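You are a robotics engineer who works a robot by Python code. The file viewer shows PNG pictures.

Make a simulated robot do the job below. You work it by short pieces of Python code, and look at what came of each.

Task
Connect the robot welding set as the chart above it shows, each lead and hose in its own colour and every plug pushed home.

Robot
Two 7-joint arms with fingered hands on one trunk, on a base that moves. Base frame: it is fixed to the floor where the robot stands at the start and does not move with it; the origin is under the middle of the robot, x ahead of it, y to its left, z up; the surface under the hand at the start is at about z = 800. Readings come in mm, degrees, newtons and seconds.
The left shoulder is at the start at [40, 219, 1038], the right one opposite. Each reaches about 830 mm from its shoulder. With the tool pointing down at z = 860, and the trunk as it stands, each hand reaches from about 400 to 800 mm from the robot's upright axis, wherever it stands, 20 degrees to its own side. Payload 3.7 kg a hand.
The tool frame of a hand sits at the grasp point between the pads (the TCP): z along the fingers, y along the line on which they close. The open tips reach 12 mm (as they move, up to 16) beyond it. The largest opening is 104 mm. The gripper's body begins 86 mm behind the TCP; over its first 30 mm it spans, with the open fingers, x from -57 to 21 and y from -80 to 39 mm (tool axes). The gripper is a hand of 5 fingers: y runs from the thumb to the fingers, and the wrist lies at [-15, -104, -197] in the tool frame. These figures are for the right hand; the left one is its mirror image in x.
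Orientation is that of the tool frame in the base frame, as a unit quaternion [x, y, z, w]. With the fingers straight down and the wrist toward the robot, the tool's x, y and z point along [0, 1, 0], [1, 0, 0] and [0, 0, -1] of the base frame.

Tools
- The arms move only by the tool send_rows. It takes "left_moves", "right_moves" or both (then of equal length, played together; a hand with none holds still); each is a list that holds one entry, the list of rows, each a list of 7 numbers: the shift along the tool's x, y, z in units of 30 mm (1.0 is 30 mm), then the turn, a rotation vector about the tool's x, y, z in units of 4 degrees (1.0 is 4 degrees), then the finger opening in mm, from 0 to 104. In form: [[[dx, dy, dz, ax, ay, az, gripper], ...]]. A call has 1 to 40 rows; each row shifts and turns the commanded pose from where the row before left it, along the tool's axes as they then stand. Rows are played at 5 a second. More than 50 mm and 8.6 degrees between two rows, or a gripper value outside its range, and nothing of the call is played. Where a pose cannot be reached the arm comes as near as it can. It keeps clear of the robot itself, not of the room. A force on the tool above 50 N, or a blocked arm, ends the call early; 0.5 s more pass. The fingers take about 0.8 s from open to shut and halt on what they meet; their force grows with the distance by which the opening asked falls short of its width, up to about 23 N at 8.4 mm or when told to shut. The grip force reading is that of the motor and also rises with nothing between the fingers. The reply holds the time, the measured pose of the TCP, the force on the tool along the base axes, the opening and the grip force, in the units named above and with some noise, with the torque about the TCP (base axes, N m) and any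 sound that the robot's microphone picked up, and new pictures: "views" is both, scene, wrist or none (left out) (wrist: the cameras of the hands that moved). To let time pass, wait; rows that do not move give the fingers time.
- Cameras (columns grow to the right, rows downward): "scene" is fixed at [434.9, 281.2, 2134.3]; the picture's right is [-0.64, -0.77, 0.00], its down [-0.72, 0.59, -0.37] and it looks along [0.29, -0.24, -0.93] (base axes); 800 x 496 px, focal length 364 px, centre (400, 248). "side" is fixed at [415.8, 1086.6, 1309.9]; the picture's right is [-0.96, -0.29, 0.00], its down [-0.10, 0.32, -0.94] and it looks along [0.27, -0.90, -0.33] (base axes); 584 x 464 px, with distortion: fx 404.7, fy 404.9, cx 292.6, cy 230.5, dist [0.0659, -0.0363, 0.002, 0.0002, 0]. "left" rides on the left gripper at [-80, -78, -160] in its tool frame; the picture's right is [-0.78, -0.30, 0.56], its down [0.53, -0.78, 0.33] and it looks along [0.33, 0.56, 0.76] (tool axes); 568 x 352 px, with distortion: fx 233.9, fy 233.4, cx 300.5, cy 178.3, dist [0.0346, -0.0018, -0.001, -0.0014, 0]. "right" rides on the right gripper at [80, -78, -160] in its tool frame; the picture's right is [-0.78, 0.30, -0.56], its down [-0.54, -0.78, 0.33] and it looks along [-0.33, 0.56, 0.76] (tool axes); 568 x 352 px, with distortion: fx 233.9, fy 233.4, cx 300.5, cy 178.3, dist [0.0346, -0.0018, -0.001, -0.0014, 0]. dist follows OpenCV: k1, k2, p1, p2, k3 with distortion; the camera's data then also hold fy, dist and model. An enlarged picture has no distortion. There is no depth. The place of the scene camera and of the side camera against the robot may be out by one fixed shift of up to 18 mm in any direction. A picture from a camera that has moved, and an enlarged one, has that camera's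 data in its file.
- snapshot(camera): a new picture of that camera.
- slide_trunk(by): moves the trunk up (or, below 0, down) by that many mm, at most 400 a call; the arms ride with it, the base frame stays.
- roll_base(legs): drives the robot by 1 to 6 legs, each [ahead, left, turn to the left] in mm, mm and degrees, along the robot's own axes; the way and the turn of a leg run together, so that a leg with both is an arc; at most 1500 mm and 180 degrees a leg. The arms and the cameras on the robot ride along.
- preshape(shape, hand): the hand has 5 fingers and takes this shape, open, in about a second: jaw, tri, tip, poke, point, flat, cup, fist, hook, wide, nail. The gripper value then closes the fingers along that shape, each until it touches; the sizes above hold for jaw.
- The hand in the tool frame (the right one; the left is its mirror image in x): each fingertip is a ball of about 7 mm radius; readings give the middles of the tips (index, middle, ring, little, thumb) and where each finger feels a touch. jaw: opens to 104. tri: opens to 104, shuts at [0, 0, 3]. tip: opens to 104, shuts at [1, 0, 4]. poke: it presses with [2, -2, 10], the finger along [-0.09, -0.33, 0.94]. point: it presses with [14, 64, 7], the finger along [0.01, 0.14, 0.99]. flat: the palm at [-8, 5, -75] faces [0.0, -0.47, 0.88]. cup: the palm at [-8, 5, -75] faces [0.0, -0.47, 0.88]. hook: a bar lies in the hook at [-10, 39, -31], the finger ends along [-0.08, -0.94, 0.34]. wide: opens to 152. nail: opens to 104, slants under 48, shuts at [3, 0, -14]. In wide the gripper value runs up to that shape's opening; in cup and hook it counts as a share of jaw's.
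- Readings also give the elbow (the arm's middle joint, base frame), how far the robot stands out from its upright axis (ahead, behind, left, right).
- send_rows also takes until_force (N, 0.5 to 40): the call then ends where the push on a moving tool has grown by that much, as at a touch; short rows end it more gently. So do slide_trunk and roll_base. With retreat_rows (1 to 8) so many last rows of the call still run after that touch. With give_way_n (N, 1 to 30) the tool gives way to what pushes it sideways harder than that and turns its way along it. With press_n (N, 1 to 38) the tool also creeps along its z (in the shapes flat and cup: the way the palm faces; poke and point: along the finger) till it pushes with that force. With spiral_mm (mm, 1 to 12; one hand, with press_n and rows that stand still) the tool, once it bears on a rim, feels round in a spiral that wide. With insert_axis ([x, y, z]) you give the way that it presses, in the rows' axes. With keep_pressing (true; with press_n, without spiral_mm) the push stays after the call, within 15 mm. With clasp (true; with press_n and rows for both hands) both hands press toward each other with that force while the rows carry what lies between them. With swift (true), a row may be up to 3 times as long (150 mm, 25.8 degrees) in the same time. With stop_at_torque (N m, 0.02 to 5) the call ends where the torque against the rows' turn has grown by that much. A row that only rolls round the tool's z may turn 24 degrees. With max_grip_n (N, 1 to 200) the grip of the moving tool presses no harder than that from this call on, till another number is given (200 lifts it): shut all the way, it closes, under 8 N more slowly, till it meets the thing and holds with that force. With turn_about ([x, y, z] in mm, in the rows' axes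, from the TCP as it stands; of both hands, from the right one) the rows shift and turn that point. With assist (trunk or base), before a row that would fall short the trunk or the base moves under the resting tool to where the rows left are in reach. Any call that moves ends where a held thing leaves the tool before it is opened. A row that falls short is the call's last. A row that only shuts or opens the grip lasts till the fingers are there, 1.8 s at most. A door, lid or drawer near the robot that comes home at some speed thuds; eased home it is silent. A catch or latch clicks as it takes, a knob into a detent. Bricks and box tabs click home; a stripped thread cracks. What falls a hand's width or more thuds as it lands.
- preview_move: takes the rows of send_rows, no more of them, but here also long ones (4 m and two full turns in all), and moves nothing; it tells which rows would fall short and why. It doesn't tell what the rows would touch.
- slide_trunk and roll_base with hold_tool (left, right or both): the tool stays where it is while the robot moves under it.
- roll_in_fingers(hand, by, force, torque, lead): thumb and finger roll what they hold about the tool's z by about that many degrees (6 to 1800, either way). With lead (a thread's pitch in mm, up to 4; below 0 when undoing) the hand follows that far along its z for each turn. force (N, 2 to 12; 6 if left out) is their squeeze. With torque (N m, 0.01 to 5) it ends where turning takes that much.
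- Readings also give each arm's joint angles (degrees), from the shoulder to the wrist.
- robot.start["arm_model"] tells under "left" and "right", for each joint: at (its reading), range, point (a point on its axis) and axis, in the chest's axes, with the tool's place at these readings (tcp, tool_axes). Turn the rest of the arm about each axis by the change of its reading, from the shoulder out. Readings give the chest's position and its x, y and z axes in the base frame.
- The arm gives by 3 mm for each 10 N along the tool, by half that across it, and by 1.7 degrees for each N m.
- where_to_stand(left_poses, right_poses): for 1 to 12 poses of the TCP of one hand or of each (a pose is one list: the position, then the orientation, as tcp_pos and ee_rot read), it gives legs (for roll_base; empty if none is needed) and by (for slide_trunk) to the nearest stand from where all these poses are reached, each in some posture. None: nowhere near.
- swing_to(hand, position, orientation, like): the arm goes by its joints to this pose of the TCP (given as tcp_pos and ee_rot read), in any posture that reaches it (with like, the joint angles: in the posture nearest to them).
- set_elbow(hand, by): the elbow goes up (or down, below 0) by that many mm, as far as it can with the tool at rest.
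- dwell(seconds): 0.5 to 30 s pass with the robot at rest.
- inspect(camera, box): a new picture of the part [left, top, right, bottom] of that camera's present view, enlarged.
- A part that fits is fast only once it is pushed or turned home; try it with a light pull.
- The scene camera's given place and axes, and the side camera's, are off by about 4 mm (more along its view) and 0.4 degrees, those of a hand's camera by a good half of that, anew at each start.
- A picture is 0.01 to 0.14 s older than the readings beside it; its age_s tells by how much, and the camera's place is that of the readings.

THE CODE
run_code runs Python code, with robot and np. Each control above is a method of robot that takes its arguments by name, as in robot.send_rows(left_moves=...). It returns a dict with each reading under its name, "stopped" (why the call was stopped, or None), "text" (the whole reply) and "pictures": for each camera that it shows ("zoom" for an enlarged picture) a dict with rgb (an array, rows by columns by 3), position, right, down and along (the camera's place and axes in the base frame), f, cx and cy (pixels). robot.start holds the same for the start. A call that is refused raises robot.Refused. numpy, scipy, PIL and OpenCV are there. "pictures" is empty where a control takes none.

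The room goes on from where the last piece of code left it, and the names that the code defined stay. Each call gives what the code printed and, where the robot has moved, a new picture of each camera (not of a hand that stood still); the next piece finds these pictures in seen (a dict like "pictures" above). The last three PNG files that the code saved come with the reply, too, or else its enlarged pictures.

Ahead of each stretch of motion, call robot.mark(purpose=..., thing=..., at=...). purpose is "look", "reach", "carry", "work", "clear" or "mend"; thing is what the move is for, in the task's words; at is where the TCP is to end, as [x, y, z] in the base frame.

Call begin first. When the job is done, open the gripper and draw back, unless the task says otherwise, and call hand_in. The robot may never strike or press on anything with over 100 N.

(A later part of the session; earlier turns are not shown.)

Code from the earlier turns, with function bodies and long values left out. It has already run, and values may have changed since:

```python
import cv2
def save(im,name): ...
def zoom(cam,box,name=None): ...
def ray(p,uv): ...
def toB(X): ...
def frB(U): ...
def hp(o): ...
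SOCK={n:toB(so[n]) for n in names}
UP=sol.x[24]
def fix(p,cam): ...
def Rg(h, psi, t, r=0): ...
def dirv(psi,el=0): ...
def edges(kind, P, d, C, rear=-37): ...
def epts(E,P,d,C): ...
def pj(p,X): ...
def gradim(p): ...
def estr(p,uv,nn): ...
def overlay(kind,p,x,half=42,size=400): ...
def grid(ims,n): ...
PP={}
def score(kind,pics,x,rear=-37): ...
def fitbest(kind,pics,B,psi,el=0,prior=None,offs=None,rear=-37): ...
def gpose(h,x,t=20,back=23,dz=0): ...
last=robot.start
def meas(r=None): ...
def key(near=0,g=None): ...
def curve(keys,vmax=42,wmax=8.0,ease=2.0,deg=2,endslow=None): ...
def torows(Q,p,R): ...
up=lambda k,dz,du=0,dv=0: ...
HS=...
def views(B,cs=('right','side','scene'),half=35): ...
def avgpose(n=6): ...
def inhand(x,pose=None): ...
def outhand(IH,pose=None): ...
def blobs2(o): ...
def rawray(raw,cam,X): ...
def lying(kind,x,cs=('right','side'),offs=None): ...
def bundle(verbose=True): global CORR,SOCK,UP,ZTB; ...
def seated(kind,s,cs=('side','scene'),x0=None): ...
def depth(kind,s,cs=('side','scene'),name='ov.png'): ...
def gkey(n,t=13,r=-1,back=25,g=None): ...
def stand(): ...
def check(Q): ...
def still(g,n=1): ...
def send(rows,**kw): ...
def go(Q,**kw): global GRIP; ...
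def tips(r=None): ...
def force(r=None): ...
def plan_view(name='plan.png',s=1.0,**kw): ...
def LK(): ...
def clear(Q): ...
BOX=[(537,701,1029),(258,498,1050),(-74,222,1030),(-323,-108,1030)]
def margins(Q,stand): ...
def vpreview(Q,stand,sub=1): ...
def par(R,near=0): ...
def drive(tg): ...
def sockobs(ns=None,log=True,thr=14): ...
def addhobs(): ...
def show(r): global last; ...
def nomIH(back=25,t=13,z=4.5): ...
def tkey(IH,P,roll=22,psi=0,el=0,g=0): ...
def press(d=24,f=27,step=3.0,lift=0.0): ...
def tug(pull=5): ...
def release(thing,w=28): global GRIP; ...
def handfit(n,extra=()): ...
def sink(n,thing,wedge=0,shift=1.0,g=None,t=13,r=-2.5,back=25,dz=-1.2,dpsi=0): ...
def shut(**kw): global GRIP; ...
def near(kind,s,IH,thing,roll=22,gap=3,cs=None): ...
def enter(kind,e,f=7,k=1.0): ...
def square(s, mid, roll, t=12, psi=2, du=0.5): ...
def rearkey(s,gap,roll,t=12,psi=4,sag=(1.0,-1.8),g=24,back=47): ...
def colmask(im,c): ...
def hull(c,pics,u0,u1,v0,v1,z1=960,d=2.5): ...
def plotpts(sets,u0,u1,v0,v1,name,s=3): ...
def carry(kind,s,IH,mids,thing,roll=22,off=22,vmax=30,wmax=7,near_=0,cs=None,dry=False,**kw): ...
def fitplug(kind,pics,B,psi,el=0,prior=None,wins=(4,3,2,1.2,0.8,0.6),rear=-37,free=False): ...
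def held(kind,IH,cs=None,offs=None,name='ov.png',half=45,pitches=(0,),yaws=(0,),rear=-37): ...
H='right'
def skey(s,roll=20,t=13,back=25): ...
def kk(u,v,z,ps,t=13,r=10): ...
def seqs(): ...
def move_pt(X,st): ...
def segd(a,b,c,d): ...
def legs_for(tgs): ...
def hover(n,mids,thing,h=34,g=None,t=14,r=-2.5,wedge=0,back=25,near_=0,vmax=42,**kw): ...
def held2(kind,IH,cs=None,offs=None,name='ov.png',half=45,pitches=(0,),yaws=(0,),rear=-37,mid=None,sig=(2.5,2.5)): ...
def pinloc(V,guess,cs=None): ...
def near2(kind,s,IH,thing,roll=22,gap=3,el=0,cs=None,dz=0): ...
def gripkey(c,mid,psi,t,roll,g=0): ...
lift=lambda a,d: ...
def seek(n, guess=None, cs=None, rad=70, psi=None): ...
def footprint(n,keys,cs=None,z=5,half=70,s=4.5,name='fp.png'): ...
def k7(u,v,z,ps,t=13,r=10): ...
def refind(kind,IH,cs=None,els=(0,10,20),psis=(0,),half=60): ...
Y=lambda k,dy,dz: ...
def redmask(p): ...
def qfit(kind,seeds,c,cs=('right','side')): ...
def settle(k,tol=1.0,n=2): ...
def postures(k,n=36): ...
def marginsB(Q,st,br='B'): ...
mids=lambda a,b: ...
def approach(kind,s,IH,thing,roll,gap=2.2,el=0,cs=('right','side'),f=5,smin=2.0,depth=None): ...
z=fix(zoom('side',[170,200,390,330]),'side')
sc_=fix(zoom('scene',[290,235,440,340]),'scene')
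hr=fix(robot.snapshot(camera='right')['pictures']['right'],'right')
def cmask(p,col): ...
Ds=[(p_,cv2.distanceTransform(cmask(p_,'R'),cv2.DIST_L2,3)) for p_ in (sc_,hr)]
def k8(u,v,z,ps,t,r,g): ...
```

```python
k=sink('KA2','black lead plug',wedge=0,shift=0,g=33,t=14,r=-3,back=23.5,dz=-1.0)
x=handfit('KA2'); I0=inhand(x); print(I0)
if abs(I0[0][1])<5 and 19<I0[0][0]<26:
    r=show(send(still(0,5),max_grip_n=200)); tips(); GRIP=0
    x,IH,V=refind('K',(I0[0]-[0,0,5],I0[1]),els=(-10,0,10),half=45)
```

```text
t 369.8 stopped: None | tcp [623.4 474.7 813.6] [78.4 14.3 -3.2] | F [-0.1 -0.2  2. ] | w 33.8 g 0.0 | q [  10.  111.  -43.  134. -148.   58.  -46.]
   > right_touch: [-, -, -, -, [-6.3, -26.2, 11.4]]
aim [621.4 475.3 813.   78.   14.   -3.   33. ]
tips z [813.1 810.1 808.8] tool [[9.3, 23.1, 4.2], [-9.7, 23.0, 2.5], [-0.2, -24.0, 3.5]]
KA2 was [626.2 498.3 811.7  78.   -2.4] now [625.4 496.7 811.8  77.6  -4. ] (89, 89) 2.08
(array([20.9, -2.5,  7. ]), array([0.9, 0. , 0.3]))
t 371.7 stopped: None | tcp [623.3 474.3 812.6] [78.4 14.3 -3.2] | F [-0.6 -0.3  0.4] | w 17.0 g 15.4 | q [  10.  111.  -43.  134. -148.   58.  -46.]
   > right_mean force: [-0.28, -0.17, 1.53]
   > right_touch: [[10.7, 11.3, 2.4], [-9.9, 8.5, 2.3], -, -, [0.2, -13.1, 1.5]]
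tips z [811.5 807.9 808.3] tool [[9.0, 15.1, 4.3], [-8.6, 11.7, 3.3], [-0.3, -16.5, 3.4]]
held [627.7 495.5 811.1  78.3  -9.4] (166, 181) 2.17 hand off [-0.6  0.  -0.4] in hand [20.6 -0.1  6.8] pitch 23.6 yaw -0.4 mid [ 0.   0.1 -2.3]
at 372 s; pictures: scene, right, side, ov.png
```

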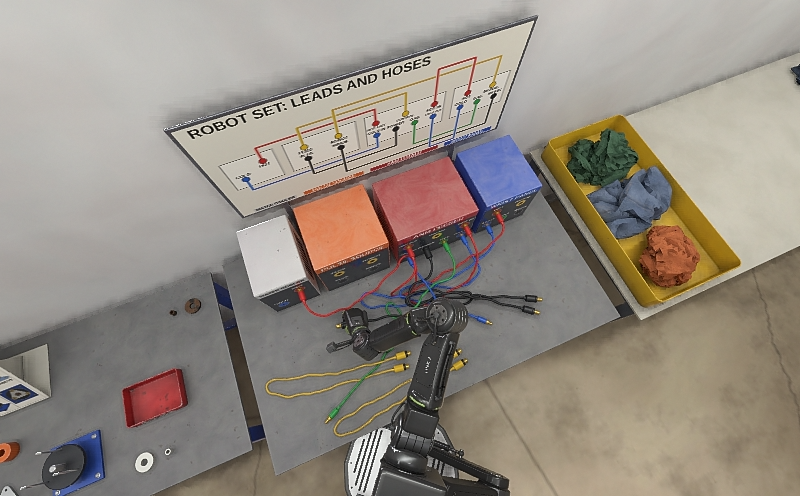

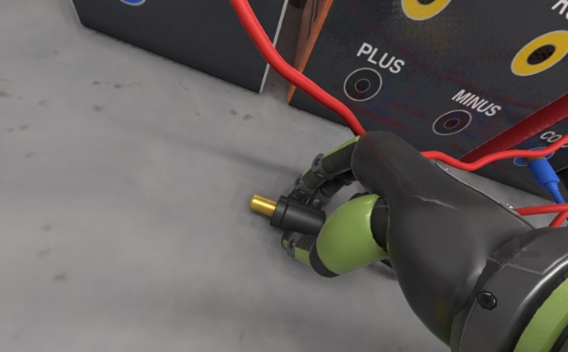

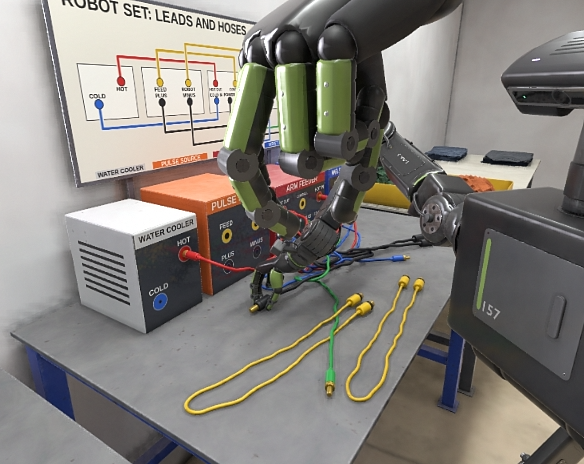

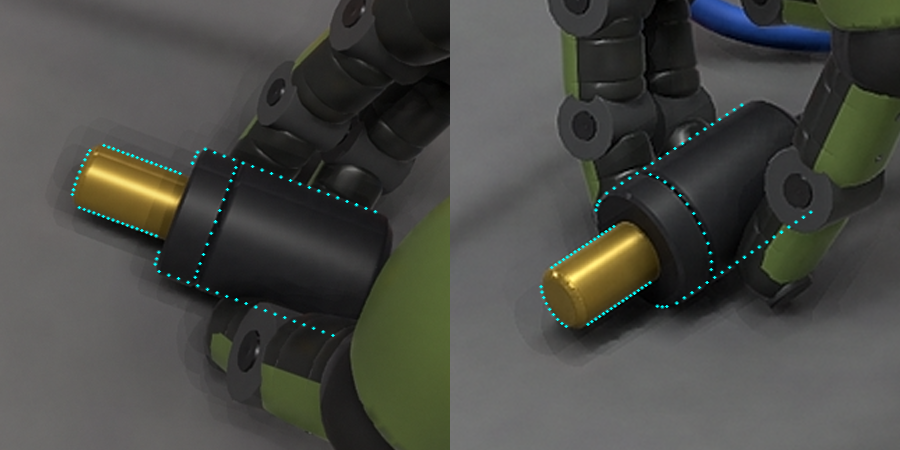

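```python
IHe=(np.array([33,4,-15.5]),np.array([np.cos(np.radians(12.3)),0,np.sin(np.radians(12.3))]))
def carry2(ks,mids,thing,near_=0,vmax=28,extra=(),**kw):
    k0=key(near_,g=0); Q=curve([k0]+mids+[ks],vmax=vmax,wmax=7); ok=check(np.vstack([Q]+[[e_] for e_ in extra])); print('path clearance',clear(Q),'aim',ks)
    if not ok: return None
    robot.mark(purpose='carry',thing=thing,at=frB(ks[:3]).tolist()); r=go(Q,**kw); tips(); return r
ks=tkey(IHe,SOCK['PLUS']-[20,0,0]-20*dirv(0,9),roll=22,el=9)
r=carry2(ks,[k7(605,505,850,72,14,2),k7(575,500,925,35,18,12),k7(620,450,965,8,22,20),k7(690,448,915,2,22,22)],'black lead plug to PLUS',near_=78,extra=[up(ks,0,20)+[0,0,0,0,0,0,0],up(ks,8,45)+[0,0,0,2,7,0,0]])
if r and not r['stopped']:
    x,IH,V=refind('K',IHe,els=(0,10,20),half=50)
```

```text
21 rows; clear (7.9, 20, 0) margin 8 [10, 8, 8, 9, 11, 15, 22, 29, 33, 34, 39] | every row is in reach
path clearance (29.4, 18, 0) aim [699.9 449.4 833.1   3.7  22.   22.    0. ]
t 375.9 stopped: None | tcp [698.4 449.4 832.2] [ 3.4 21.5 22. ] | F [1.3 0.9 0.9] | w 5.2 g 23.1 | q [   3.   95.  -14.  110. -112.   87.  -11.]
   > right_touch: [[9.3, 15.0, -26.5], [-13.5, 21.2, -16.3], [-26.8, 11.4, -33.4], -, [2.4, -6.8, -21.8]]
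tips z [831.1 824.9 833.5] tool [[8.0, 4.5, 2.5], [-10.5, 5.2, 2.1], [-1.8, -1.3, -1.7]]
held [704.6 443.7 865.1  -9.3  16.6] (79, 102) 1.69 hand off [-0.7 -0.6  0.1] in hand [ 17.4  -6.8 -28.4] pitch 1.3 yaw 5.1 mid [  0.   -8.3 -28.7]
at 376 s; pictures: scene, right, side, ov.png
```

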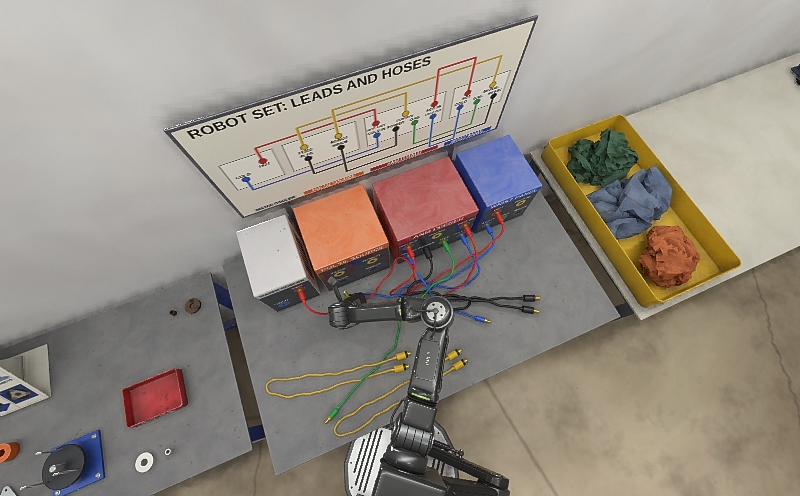

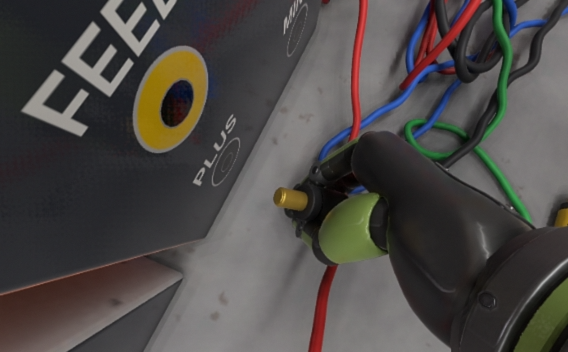

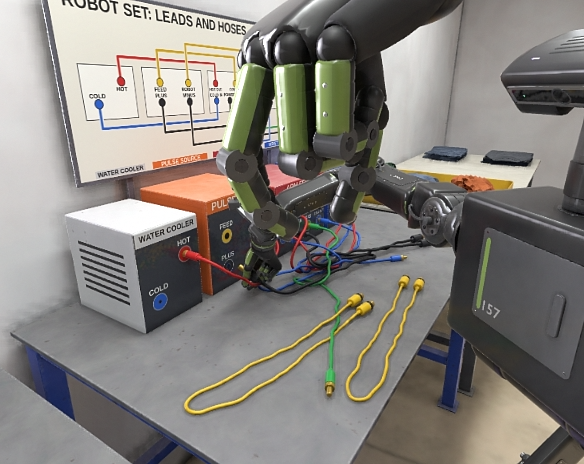

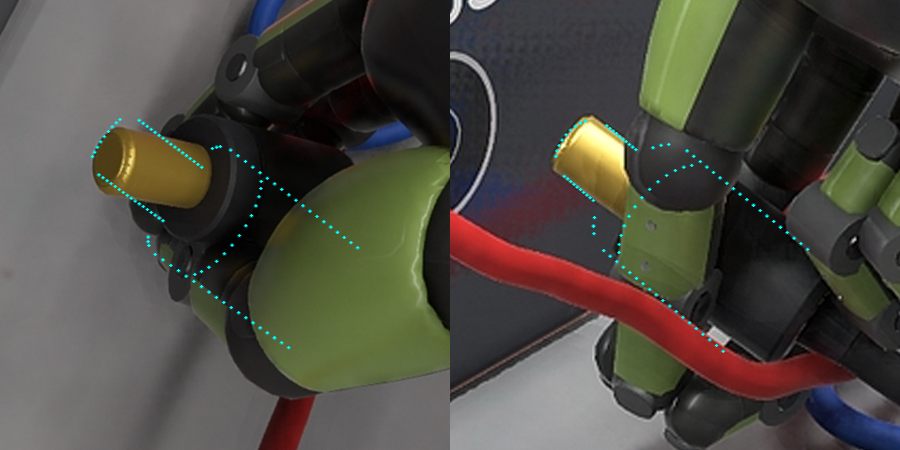

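```python
p,R=meas(); V=views(p+R@[15,0,-30],cs=('right','side'),half=45); pc=pinloc(V,p+R@[25,-5,-32]); print(pc,R.T@(pc-p)); res=[]
for el in (20,30,40):
    for ps in (-10,5,20):
        x,q=fitplug('K',list(V.values()),pc-10*dirv(ps,el),ps,el,free=True); res.append((round(score('K',list(V.values()),x,-37),2),x,q))
res.sort(key=lambda a:-a[0]); print(res[:3]); x=res[0][1]; IH=inhand(x); print(IH,'pitch',np.degrees(np.arctan2(IH[1][2],IH[1][0])),'yaw',np.degrees(np.arcsin(IH[1][1])))
save(grid([overlay('K',V[c],x,half=55,size=600) for c in V],2),'ov.png')
z=zoom('side',[190,225,320,310]); save(cv2.resize(z['rgb'],None,fx=2,fy=2),'s.png')
```

```text
[714.5 442.9 869.8] [ 28.4  -7.3 -29.3]
[(np.float64(1.83), array([707.4, 440. , 862.7,  20.1,  37.9]), (131, 151)), (np.float64(1.82), array([707.4, 440. , 862.8,  19.9,  37.7]), (131, 152)), (np.float64(1.82), array([707.3, 440. , 862.8,  19.9,  37.7]), (129, 151))]
(array([ 19.6,  -2.3, -26.7]), array([ 0.9, -0.4, -0.2])) pitch -11.185717956103616 yaw -26.142076035472055
at 376 s; pictures: ov.png, s.png
```

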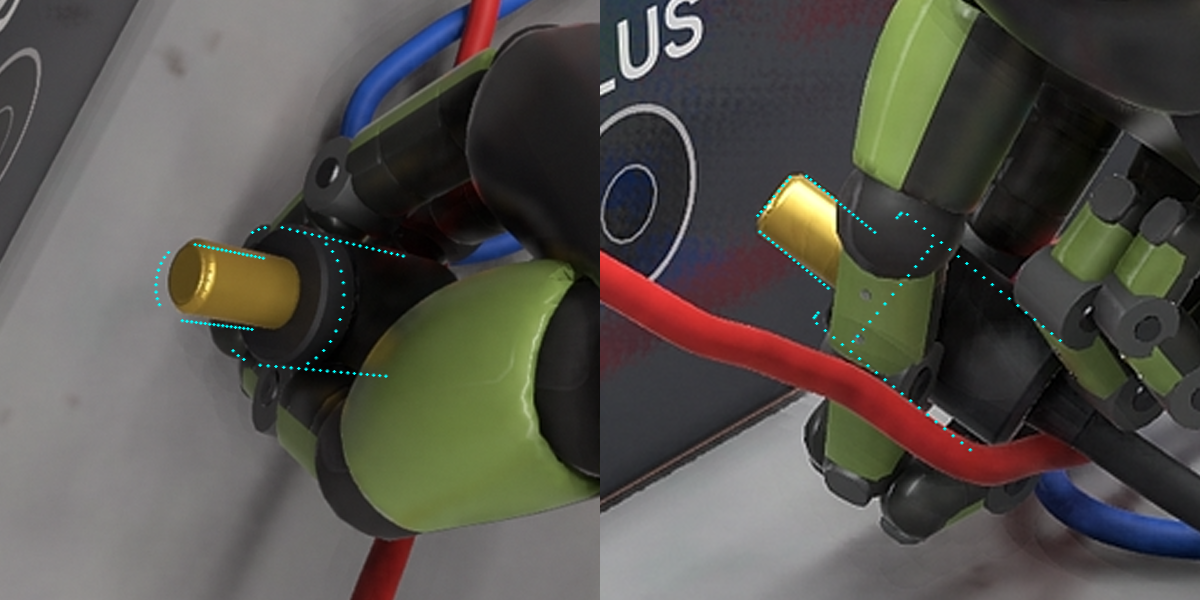

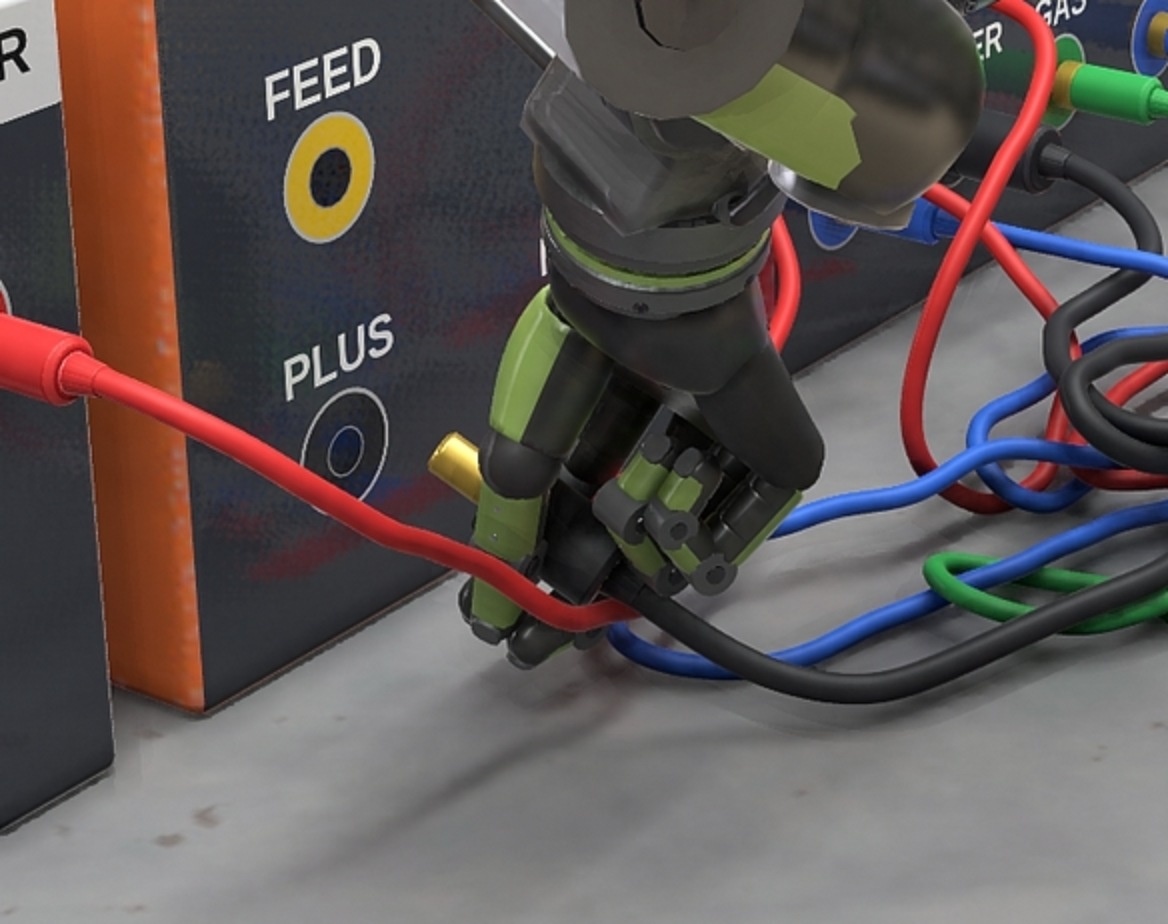

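```python
kd=k7(622,474,815,52,8,0); k0=key(0,g=0)
Q=curve([k0,k7(690,450,915,3,22,20),k7(625,470,975,10,20,16),k7(580,520,925,35,12,10),k7(605,505,845,50,8,2),kd],vmax=30,wmax=7)
if check(Q):
    robot.mark(purpose='mend',thing='black lead plug',at=frB(kd[:3]).tolist()); r=go(Q); tips()
    z=zoom('side',[190,225,320,325]); save(cv2.resize(z['rgb'],None,fx=1.5,fy=1.5),'s.png')
```

```text
16 rows; clear (30.0, 0, 0) margin 15 [34, 32, 27, 22, 18, 16, 15, 16] | every row is in reach
t 380.1 stopped: None | tcp [623.6 475.6 814.2] [51.9  8.1 -0.4] | F [0.5 1.1 0.1] | w 4.9 g 22.8 | q [ -24.  112.   -3.  128. -123.   79.  -34.]
   > right_touch: [[9.2, 14.5, -25.9], [-14.3, 19.6, -15.7], [-26.0, 8.0, -37.4], -, [2.0, -6.0, -21.6]]
tips z [812.5 811.  814.2] tool [[7.1, 3.7, 2.7], [-11.5, 4.3, 1.6], [-0.4, -0.7, -0.1]]
at 380 s; pictures: scene, right, side, s.png
```

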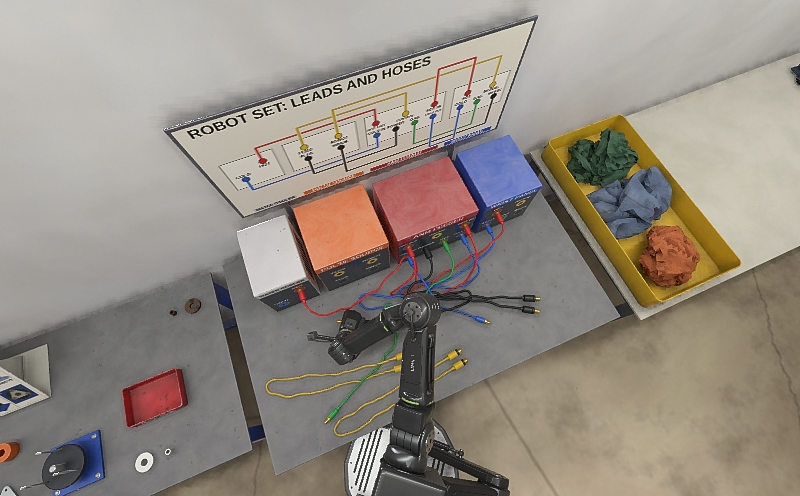

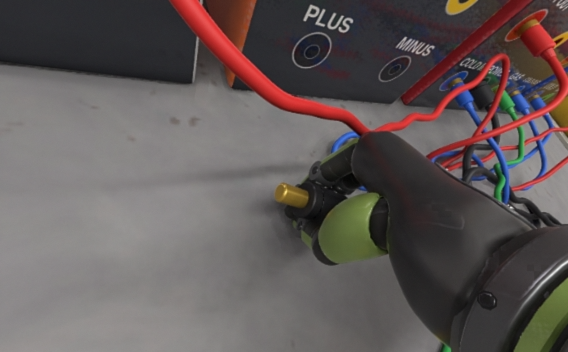

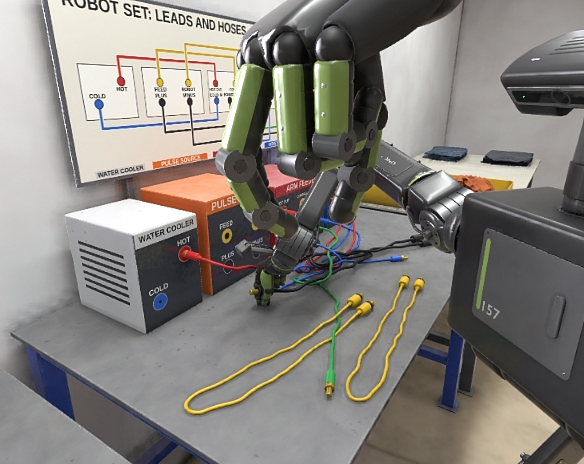

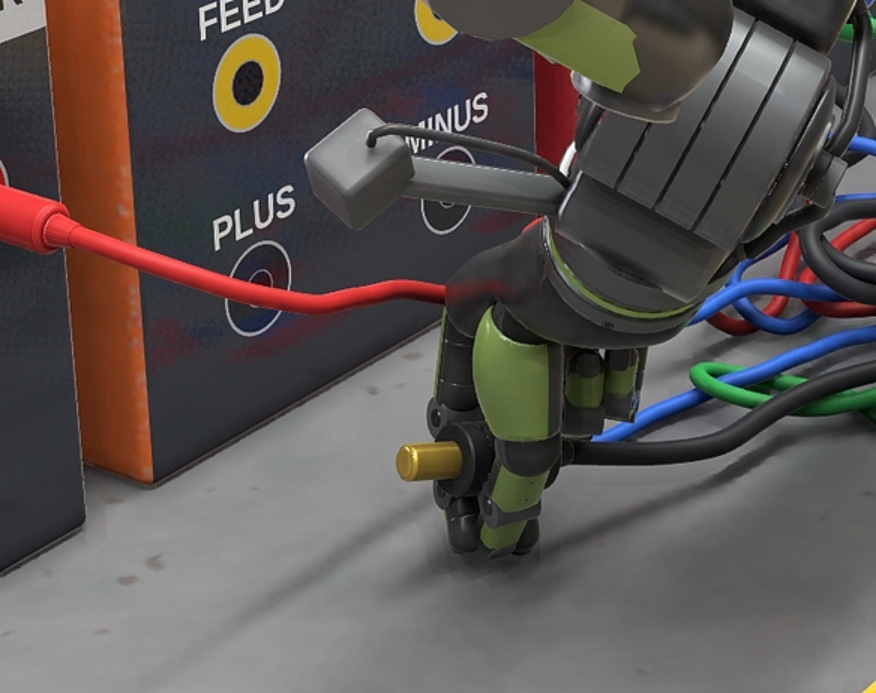

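```python
k0=key(52,g=44); r=go([k0,k0,k0,k0]); tips()
PP['KA2']=np.array([632,492,812.2,75,0.]); x=seek('KA2',cs=('right','side'),rad=45); print(inhand(x))
```

```text
t 381.9 stopped: None | tcp [623.3 475.4 814.2] [51.9  8.2 -0.5] | F [-0.3  0.4 -0.3] | w 44.7 g 0.1 | q [ -23.  112.   -3.  128. -123.   79.  -34.]
   > right_mean force: [-0.1, 0.51, -0.1]
tips z [811.7 809.2 810.9] tool [[9.2, 29.3, 4.1], [-9.0, 30.2, 4.0], [0.8, -29.5, 3.2]]
KA2 (array([628.3, 496.7, 812.2,  74.5,  -6.5]), (168, 180), 2.15)
(array([19.4, -9.2,  4.7]), array([ 0.9, -0.4,  0.2]))
at 382 s; pictures: scene, right, side, ov.png
```

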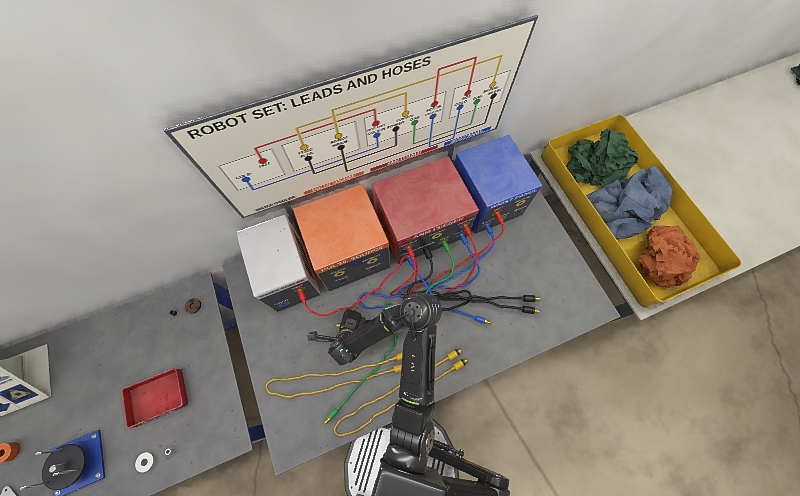

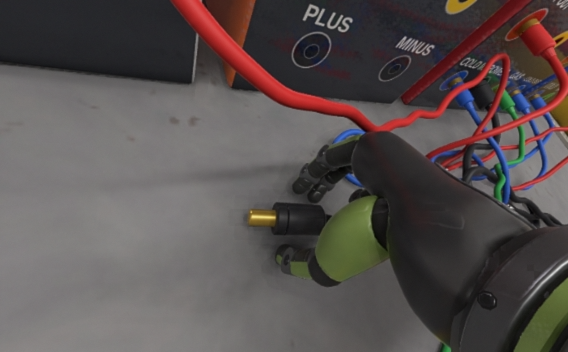

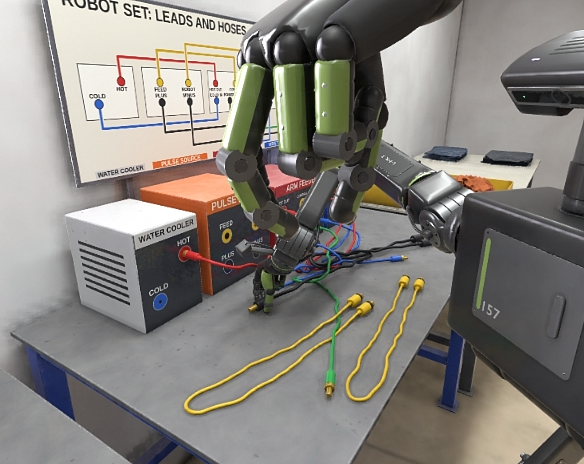

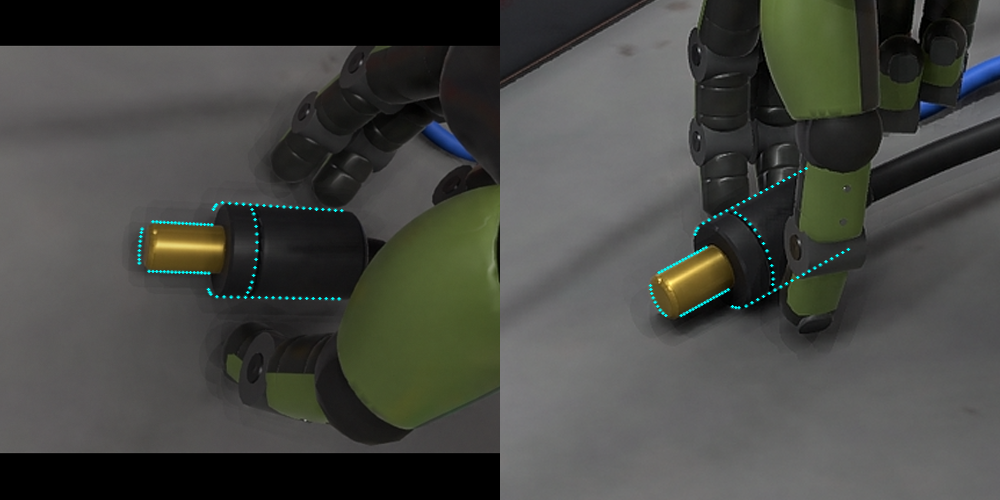

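```python
import types
names=[n for n,v in globals().items() if isinstance(v,types.FunctionType)]
import dis
from PIL import Image
a=robot.snapshot(camera='side')['pictures']['side']['rgb']; b=robot.snapshot(camera='right')['pictures']['right']['rgb']
Image.fromarray(a).resize((1168,928),Image.LANCZOS).save('a.png'); Image.fromarray(b).resize((1136,704),Image.LANCZOS).save('b.png')
plan_view('plan.png',1.3,u0=230,v0=-430,v1=830)
print(key(), stand())
```

```text
[623.3 475.4 814.2  51.9   8.2  -0.5  44. ] (np.float64(40.48814464055482), np.float64(512.0317862628897), np.float64(50.027330971294134), np.float64(1072.0))
at 382 s; pictures: a.png, b.png, plan.png
```

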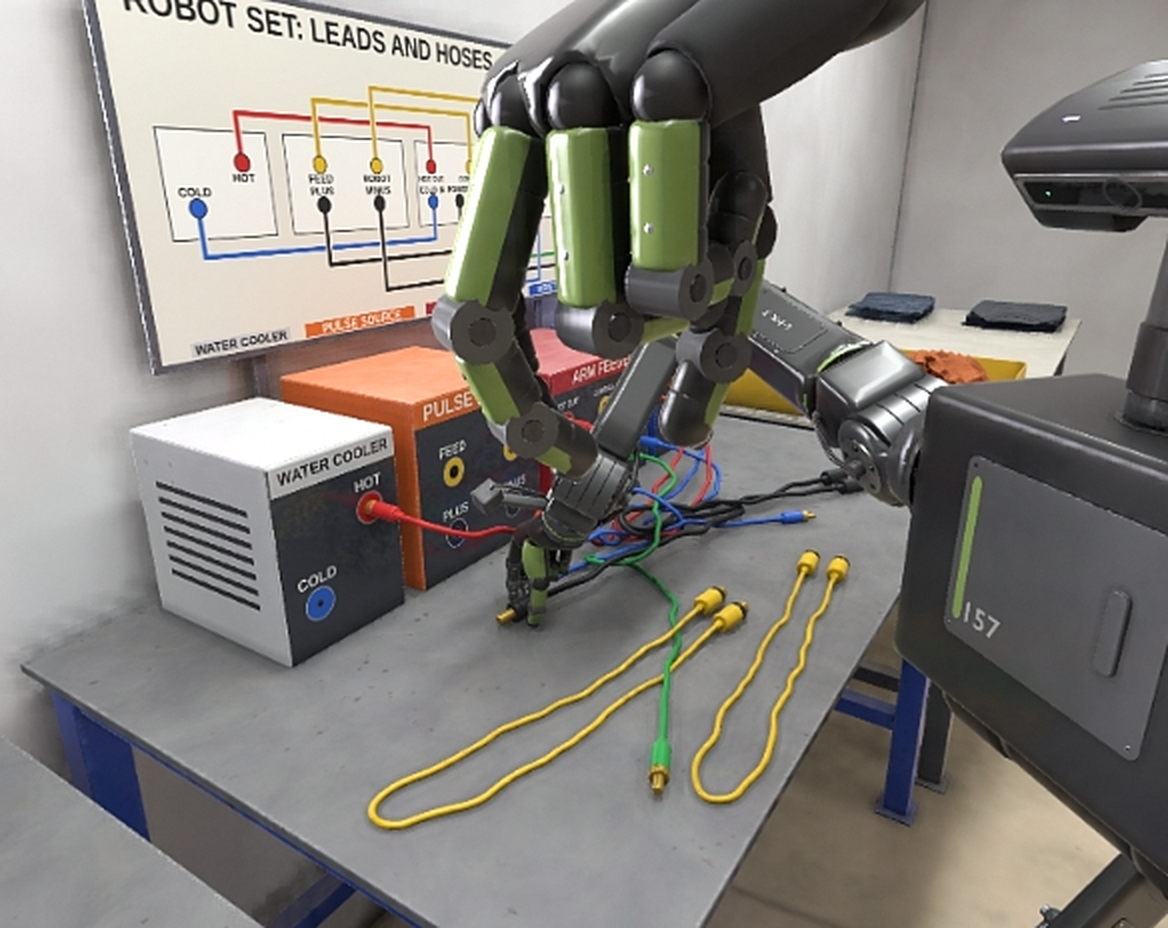

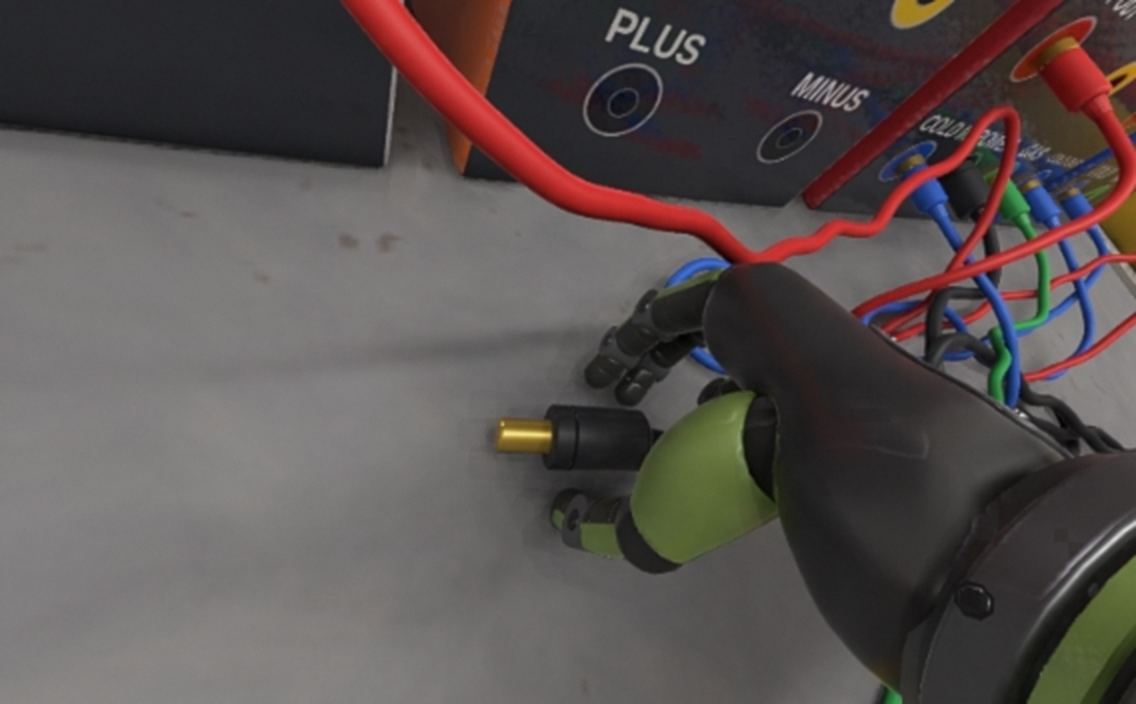

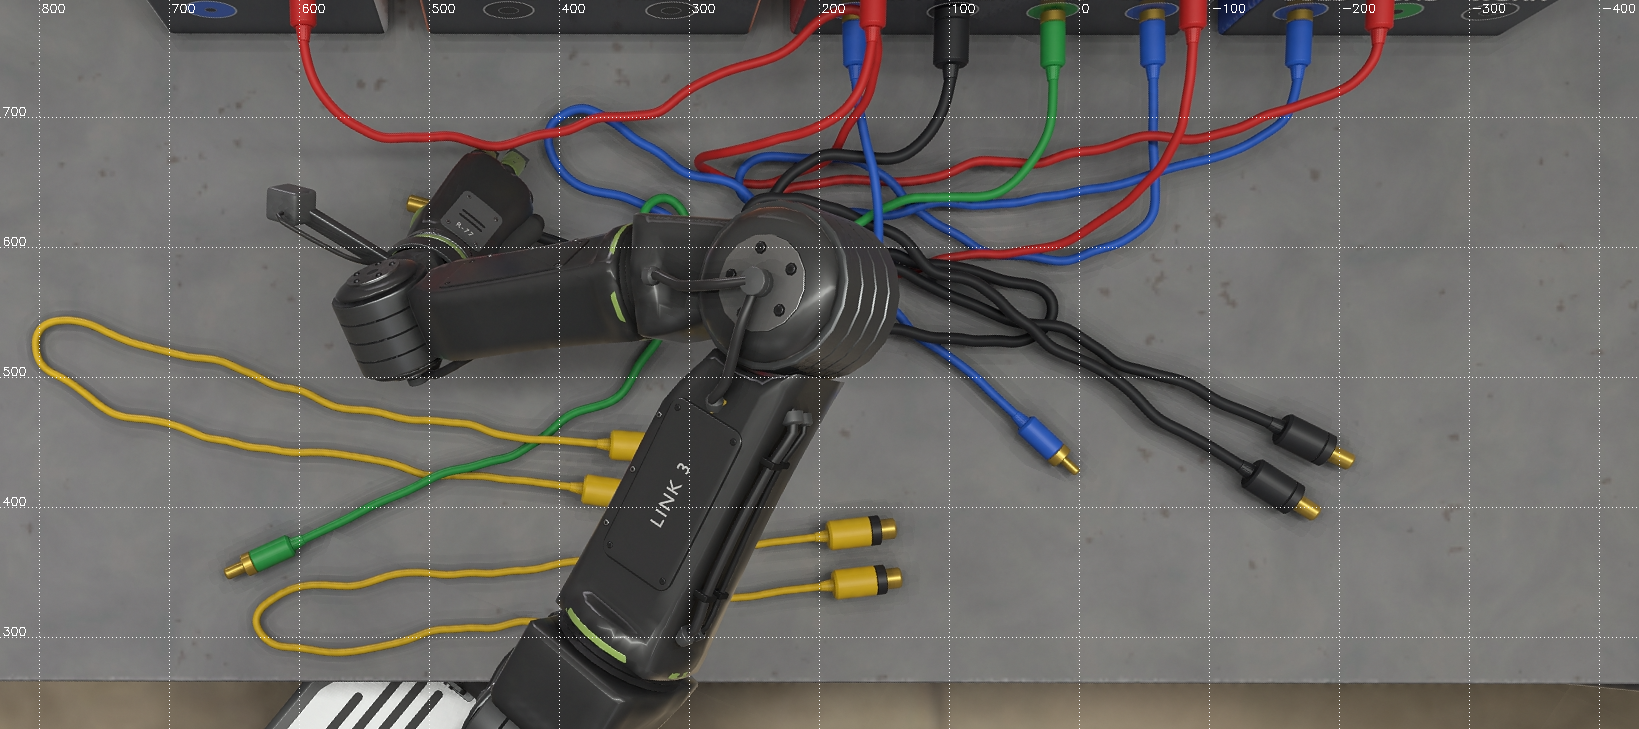

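```python
import io,contextlib
def mini(fn):
    out=[];line=None
    for ins in dis.get_instructions(fn):
        if ins.opname in('RESUME','PRECALL','PUSH_NULL','CACHE','KW_NAMES','COPY_FREE_VARS','MAKE_CELL','LOAD_CLOSURE','EXTENDED_ARG'): continue
        if ins.starts_line: out.append('\n')
        a=ins.argrepr.replace('NULL + ','').replace('NULL|self + ','').replace(' + NULL','')
        if ins.opname.startswith('LOAD'): out.append(('.' if ins.opname in('LOAD_ATTR','LOAD_METHOD') else '')+a[:30])
        elif ins.opname.startswith('STORE') and a: out.append('->'+a)
        elif ins.opname.startswith('BINARY_OP'): out.append(a)
        elif ins.opname=='BINARY_SUBSCR': out.append('[]')
        elif ins.opname.startswith('CALL'): out.append('call%s'%ins.arg)
        else: out.append(ins.opname.lower().replace('build_','b').replace('pop_jump_','j')[:10]+(str(ins.arg) if ins.opname.startswith('BUILD') else '')+(a if ins.opname=='COMPARE_OP' else ''))
    print('##',fn.__name__,' '.join(out))
for f_ in (gripkey,carry2,approach,tkey): mini(f_)
```

```text
## gripkey np .array|self blist0 np .array|self c call1 Rg H psi, t roll call4 mid @ - list_exten psi list_appen t list_appen roll list_appen g list_appen call1 return_val
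## carry2 
 key near_ 0 ('g',) call2 ->k0 curve k0 blist1 mids + ks blist1 + vmax 7 ('vmax', 'wmax') call3 ->Q check np .vstack|self Q blist1 extra get_iter e_ swap blist0 swap get_iter for_iter ->e_, e_ blist1 list_appen jump_backw end_for pop_top swap ->e_ + call1 call1 ->ok print 'path clearance' clear Q call1 'aim' ks call4 pop_top 
 ok to_bool jif_true return_con 
 robot .mark|self 'carry' thing frB ks None 3 binary_sli call1 .tolist|self call0 ('purpose', 'thing', 'at') call3 pop_top go Q btuple1 bmap0 kw dict_merge call1 ->r tips call0 pop_top r return_val 
 swap pop_top 
 swap ->e_ reraise
## approach 
 DIM kind [] 2 [] ->L SOCK s [] ->S tkey IH S gap 0 0 blist3 - L dirv 0 el call2 * - roll, el ('roll', 'el') call4 ->ks key 0 0 ('g',) call2 ->k0, ks .copy|self call0 ->mid, k0 0 [] ks 0 [] + 2 / mid 0 store_subs 
 print 'aim' ks 'home clearance' clear up ks 0 gap L + call3 blist1 call1 call4 pop_top robot .mark|self 'work' thing frB up ks 0 L gap + call3 None 3 binary_sli call1 .tolist|self call0 ('purpose', 'thing', 'at') call3 pop_top 
 go curve k0, mid ks blist3 10 4 1 ('vmax', 'wmax', 'ease') call4 call1 pop_top blist0 ->ims 
 IH L S cs ims kind btuple6 <code object look at 0x55ccc8b make_funct set_functi ->look 
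 look 'near' call1 unpack_seq ->x ->s_ ->e inhand x call1 ->IH s_ smin compare_op> copy to_bool jif_false pop_top np .abs|self e 1 None binary_sli call1 .max|self call0 6 compare_op< copy to_bool jif_false pop_top e 0 [] 0.3 compare_op< copy to_bool jif_false pop_top abs x 3 [] call1 8 compare_op< copy to_bool jif_false pop_top abs x 4 [] el - call1 8 compare_op< ->ok 
 ok to_bool jif_false 
 up key 0 0 ('g',) call2 e 2 [] unary_nega max 0 e 0 [] unary_nega 2.0 - call2 e 1 [] unary_nega call4 ->a 
 np .abs|self e 1 None binary_sli call1 .max|self call0 1.2 compare_opbool(>) jif_false 
 go a a blist2 call1 pop_top a None 3 binary_sli meas call0 0 [] - ->d_ print 'left over' d_ call2 pop_top 
 go a blist1 np .arange|self 1.5 depth copy to_bool jif_true pop_top L 3 + 2.5 call3 get_iter d swap blist0 swap get_iter for_iter ->d up a 0 d call3 list_appen jump_backw end_for pop_top swap ->d + f ('until_force',) call2 pop_top tips call0 pop_top look 'in' call1 unpack_seq ->x ->s_ ->e inhand x call1 ->IH 
 save grid ims len cs call1 call2 'ov.png' call2 pop_top x IH e btuple3 return_val 
 swap pop_top 
 swap ->d reraise
## tkey 
 dirv psi, el call2 ->b IH b roll btuple3 <code object <lambda> at 0x7f4 make_funct set_functi ->f 
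 least_squares f, psi 15 blist2 call2 .x ->a Rg H a 0 [] a 1 [] roll call4 ->R 
 np .array|self blist0 np .array|self P call1 R IH 0 [] @ - list_exten a 0 [] list_appen a 1 [] list_appen roll list_appen g list_appen call1 return_val
at 382 s; pictures: none, as the robot has not moved
```

```python
x=PP['KA2']; d=dirv(x[3],x[4]); c=x[:3]-25*d
for t in (10,12,14):
    k=gripkey(c,np.array([0,-1.0,4.2]),x[3],t,-1,44); R=Rg(H,*k[3:6])
    IH=inhand(x,(k[:3],R))
    print(t,k,IH, [ (k[:3]+R@np.array(p))[2].round(1) for p in ([6,18,4],[-11,18,4],[0,-20,3])], margins([k],stand()))
    for roll in (10,18,25,32):
        kh=tkey(IH,SOCK['PLUS'],roll=roll); print('   ',roll,kh,clear([kh]),margins([kh],stand()))
r=robot.dwell(seconds=0.5) if False else None
print(last['right_fingertips'] if 'right_fingertips' in last else last.keys()); tips()
```

```text
10 [622.3 471.8 819.2  74.5  10.   -1.   44. ] (array([24. , -1. , 11.3]), array([ 1. , -0. ,  0.3])) [np.float64(816.6), np.float64(813.7), np.float64(815.9)] [11]
    10 [739.  435.6 863.3  -0.1  16.5  10.    0. ] (-7.5, 0, 0) [29]
    18 [739.  435.1 863.   -0.1  16.5  18.    0. ] (-2.5, 0, 0) [35]
    25 [739.  434.7 862.7  -0.1  16.4  25.    0. ] (-1.5, 0, 0) [36]
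    32 [739.  434.3 862.4  -0.1  16.4  32.    0. ] (-3.5, 0, 0) [42]
12 [622.3 471.7 819.2  74.5  12.   -1.   44. ] (array([23.7, -1. , 12.1]), array([ 0.9, -0. ,  0.3])) [np.float64(816.8), np.float64(813.3), np.float64(815.9)] [11]
    10 [738.9 435.6 863.3  -0.1  18.5  10.    0. ] (-6.6, 0, 0) [29]
    18 [738.9 435.1 863.   -0.1  18.5  18.    0. ] (-1.6, 0, 0) [35]
    25 [738.9 434.7 862.7  -0.1  18.4  25.    0. ] (-0.6, 0, 0) [36]
    32 [738.9 434.3 862.4  -0.1  18.4  32.    0. ] (-2.7, 0, 0) [42]
14 [622.3 471.5 819.1  74.5  14.   -1.   44. ] (array([23.4, -1. , 13. ]), array([ 0.9, -0. ,  0.4])) [np.float64(817.0), np.float64(812.9), np.float64(815.9)] [10]
    10 [738.8 435.6 863.2  -0.1  20.5  10.    0. ] (-4.8, 0, 0) [29]
    18 [738.8 435.1 862.9  -0.1  20.5  18.    0. ] (-0.1, 0, 0) [35]
    25 [738.8 434.7 862.7  -0.1  20.4  25.    0. ] (0.9, 0, 0) [37]
    32 [738.8 434.4 862.3  -0.1  20.4  32.    0. ] (-1.2, 0, 0) [43]
[[9.2, 29.3, 4.1], [-9.0, 30.2, 4.0], [-24.8, -7.1, -56.1], [-37.0, -7.6, -63.0], [0.8, -29.5, 3.2]]
tips z [811.7 809.2 810.9] tool [[9.2, 29.3, 4.1], [-9.0, 30.2, 4.0], [0.8, -29.5, 3.2]]
at 382 s; pictures: none, as the robot has not moved
```

```python
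print(HS,BOX,UP)
k=gripkey(c,np.array([0,-1.0,4.2]),x[3],12,-1,44); R=Rg(H,*k[3:6]); IH=inhand(x,(k[:3],R))
for roll in (18,25,30,36):
  for el in (0,4):
    kh=tkey(IH,SOCK['PLUS'],roll=roll,el=el); Rh=Rg(H,*kh[3:6]); print(roll,el,kh[4].round(1),clear([kh]),[ (kh[:3]+Rh@np.array(h_[0])).round(0).tolist() for h_ in HS[:3]])
```

```text
[((85, -86, -171), 21), ((40, -80, -165), 10), ((-15, -104, -197), 65), ((-15, -70, -153), 40), ((-15, -35, -105), 38), ((10, 25, -70), 14), ((-45, 25, -70), 14), ((12, 36, -40), 10), ((0, -40, -45), 13), ((0, -45, -85), 22)] [(537, 701, 1029), (258, 498, 1050), (-74, 222, 1030), (-323, -108, 1030)] 764.4109835321306
18 0 18.5 (-1.6, 0, 0) [[765.0, 458.0, 1069.0], [725.0, 459.0, 1049.0], [662.0, 478.0, 1068.0]]
18 4 22.7 (2.3, 0, 0) [[751.0, 458.0, 1069.0], [712.0, 459.0, 1045.0], [648.0, 478.0, 1061.0]]
25 0 18.4 (-0.6, 0, 0) [[765.0, 433.0, 1070.0], [725.0, 436.0, 1050.0], [662.0, 452.0, 1072.0]]
25 4 22.9 (3.2, 0, 0) [[751.0, 432.0, 1070.0], [711.0, 436.0, 1047.0], [648.0, 452.0, 1064.0]]
30 0 18.4 (-1.8, 0, 0) [[765.0, 414.0, 1069.0], [725.0, 419.0, 1049.0], [662.0, 434.0, 1072.0]]
30 4 23.1 (2.1, 0, 0) [[751.0, 414.0, 1069.0], [712.0, 419.0, 1046.0], [648.0, 433.0, 1065.0]]
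36 0 18.4 (-5.3, 0, 0) [[765.0, 392.0, 1066.0], [725.0, 399.0, 1046.0], [662.0, 411.0, 1071.0]]
36 4 23.4 (-0.8, 0, 0) [[751.0, 392.0, 1065.0], [712.0, 399.0, 1043.0], [648.0, 411.0, 1063.0]]
at 382 s; pictures: none, as the robot has not moved
```

```python
k=gripkey(c,np.array([0,-1.0,4.2]),x[3],12.5,-1,42)
k0=key(50,g=44)
Q=curve([k0,k],vmax=20,wmax=6,ease=1)
if check(Q):
    robot.mark(purpose='reach',thing='black lead plug',at=frB(k[:3]).tolist())
    go(Q); tips(); print(key(70))
    handfit('KA2',extra=('side',))
```

```text
5 rows; clear (97.3, 4, 7) margin 11 [15, 12, 11] | every row is in reach
t 383.3 stopped: None | tcp [620.  470.8 820.3] [74.5 12.7 -0.6] | F [-0.2 -1.2 -0.4] | w 42.6 g 0.0 | q [  -1.  118.  -34.  134. -141.   55.  -41.]
tips z [817.6 815.  817.5] tool [[7.8, 27.3, 4.8], [-9.2, 29.6, 3.7], [0.0, -29.0, 2.5]]
[620.  470.8 820.3  74.5  12.7  -0.6  42. ]
KA2 was [628.3 496.7 812.2  74.5  -6.5] now [630.2 496.9 811.2  75.3  -4.8] (93, 94) 2.21
at 383 s; pictures: scene, right, side, ov.png
```

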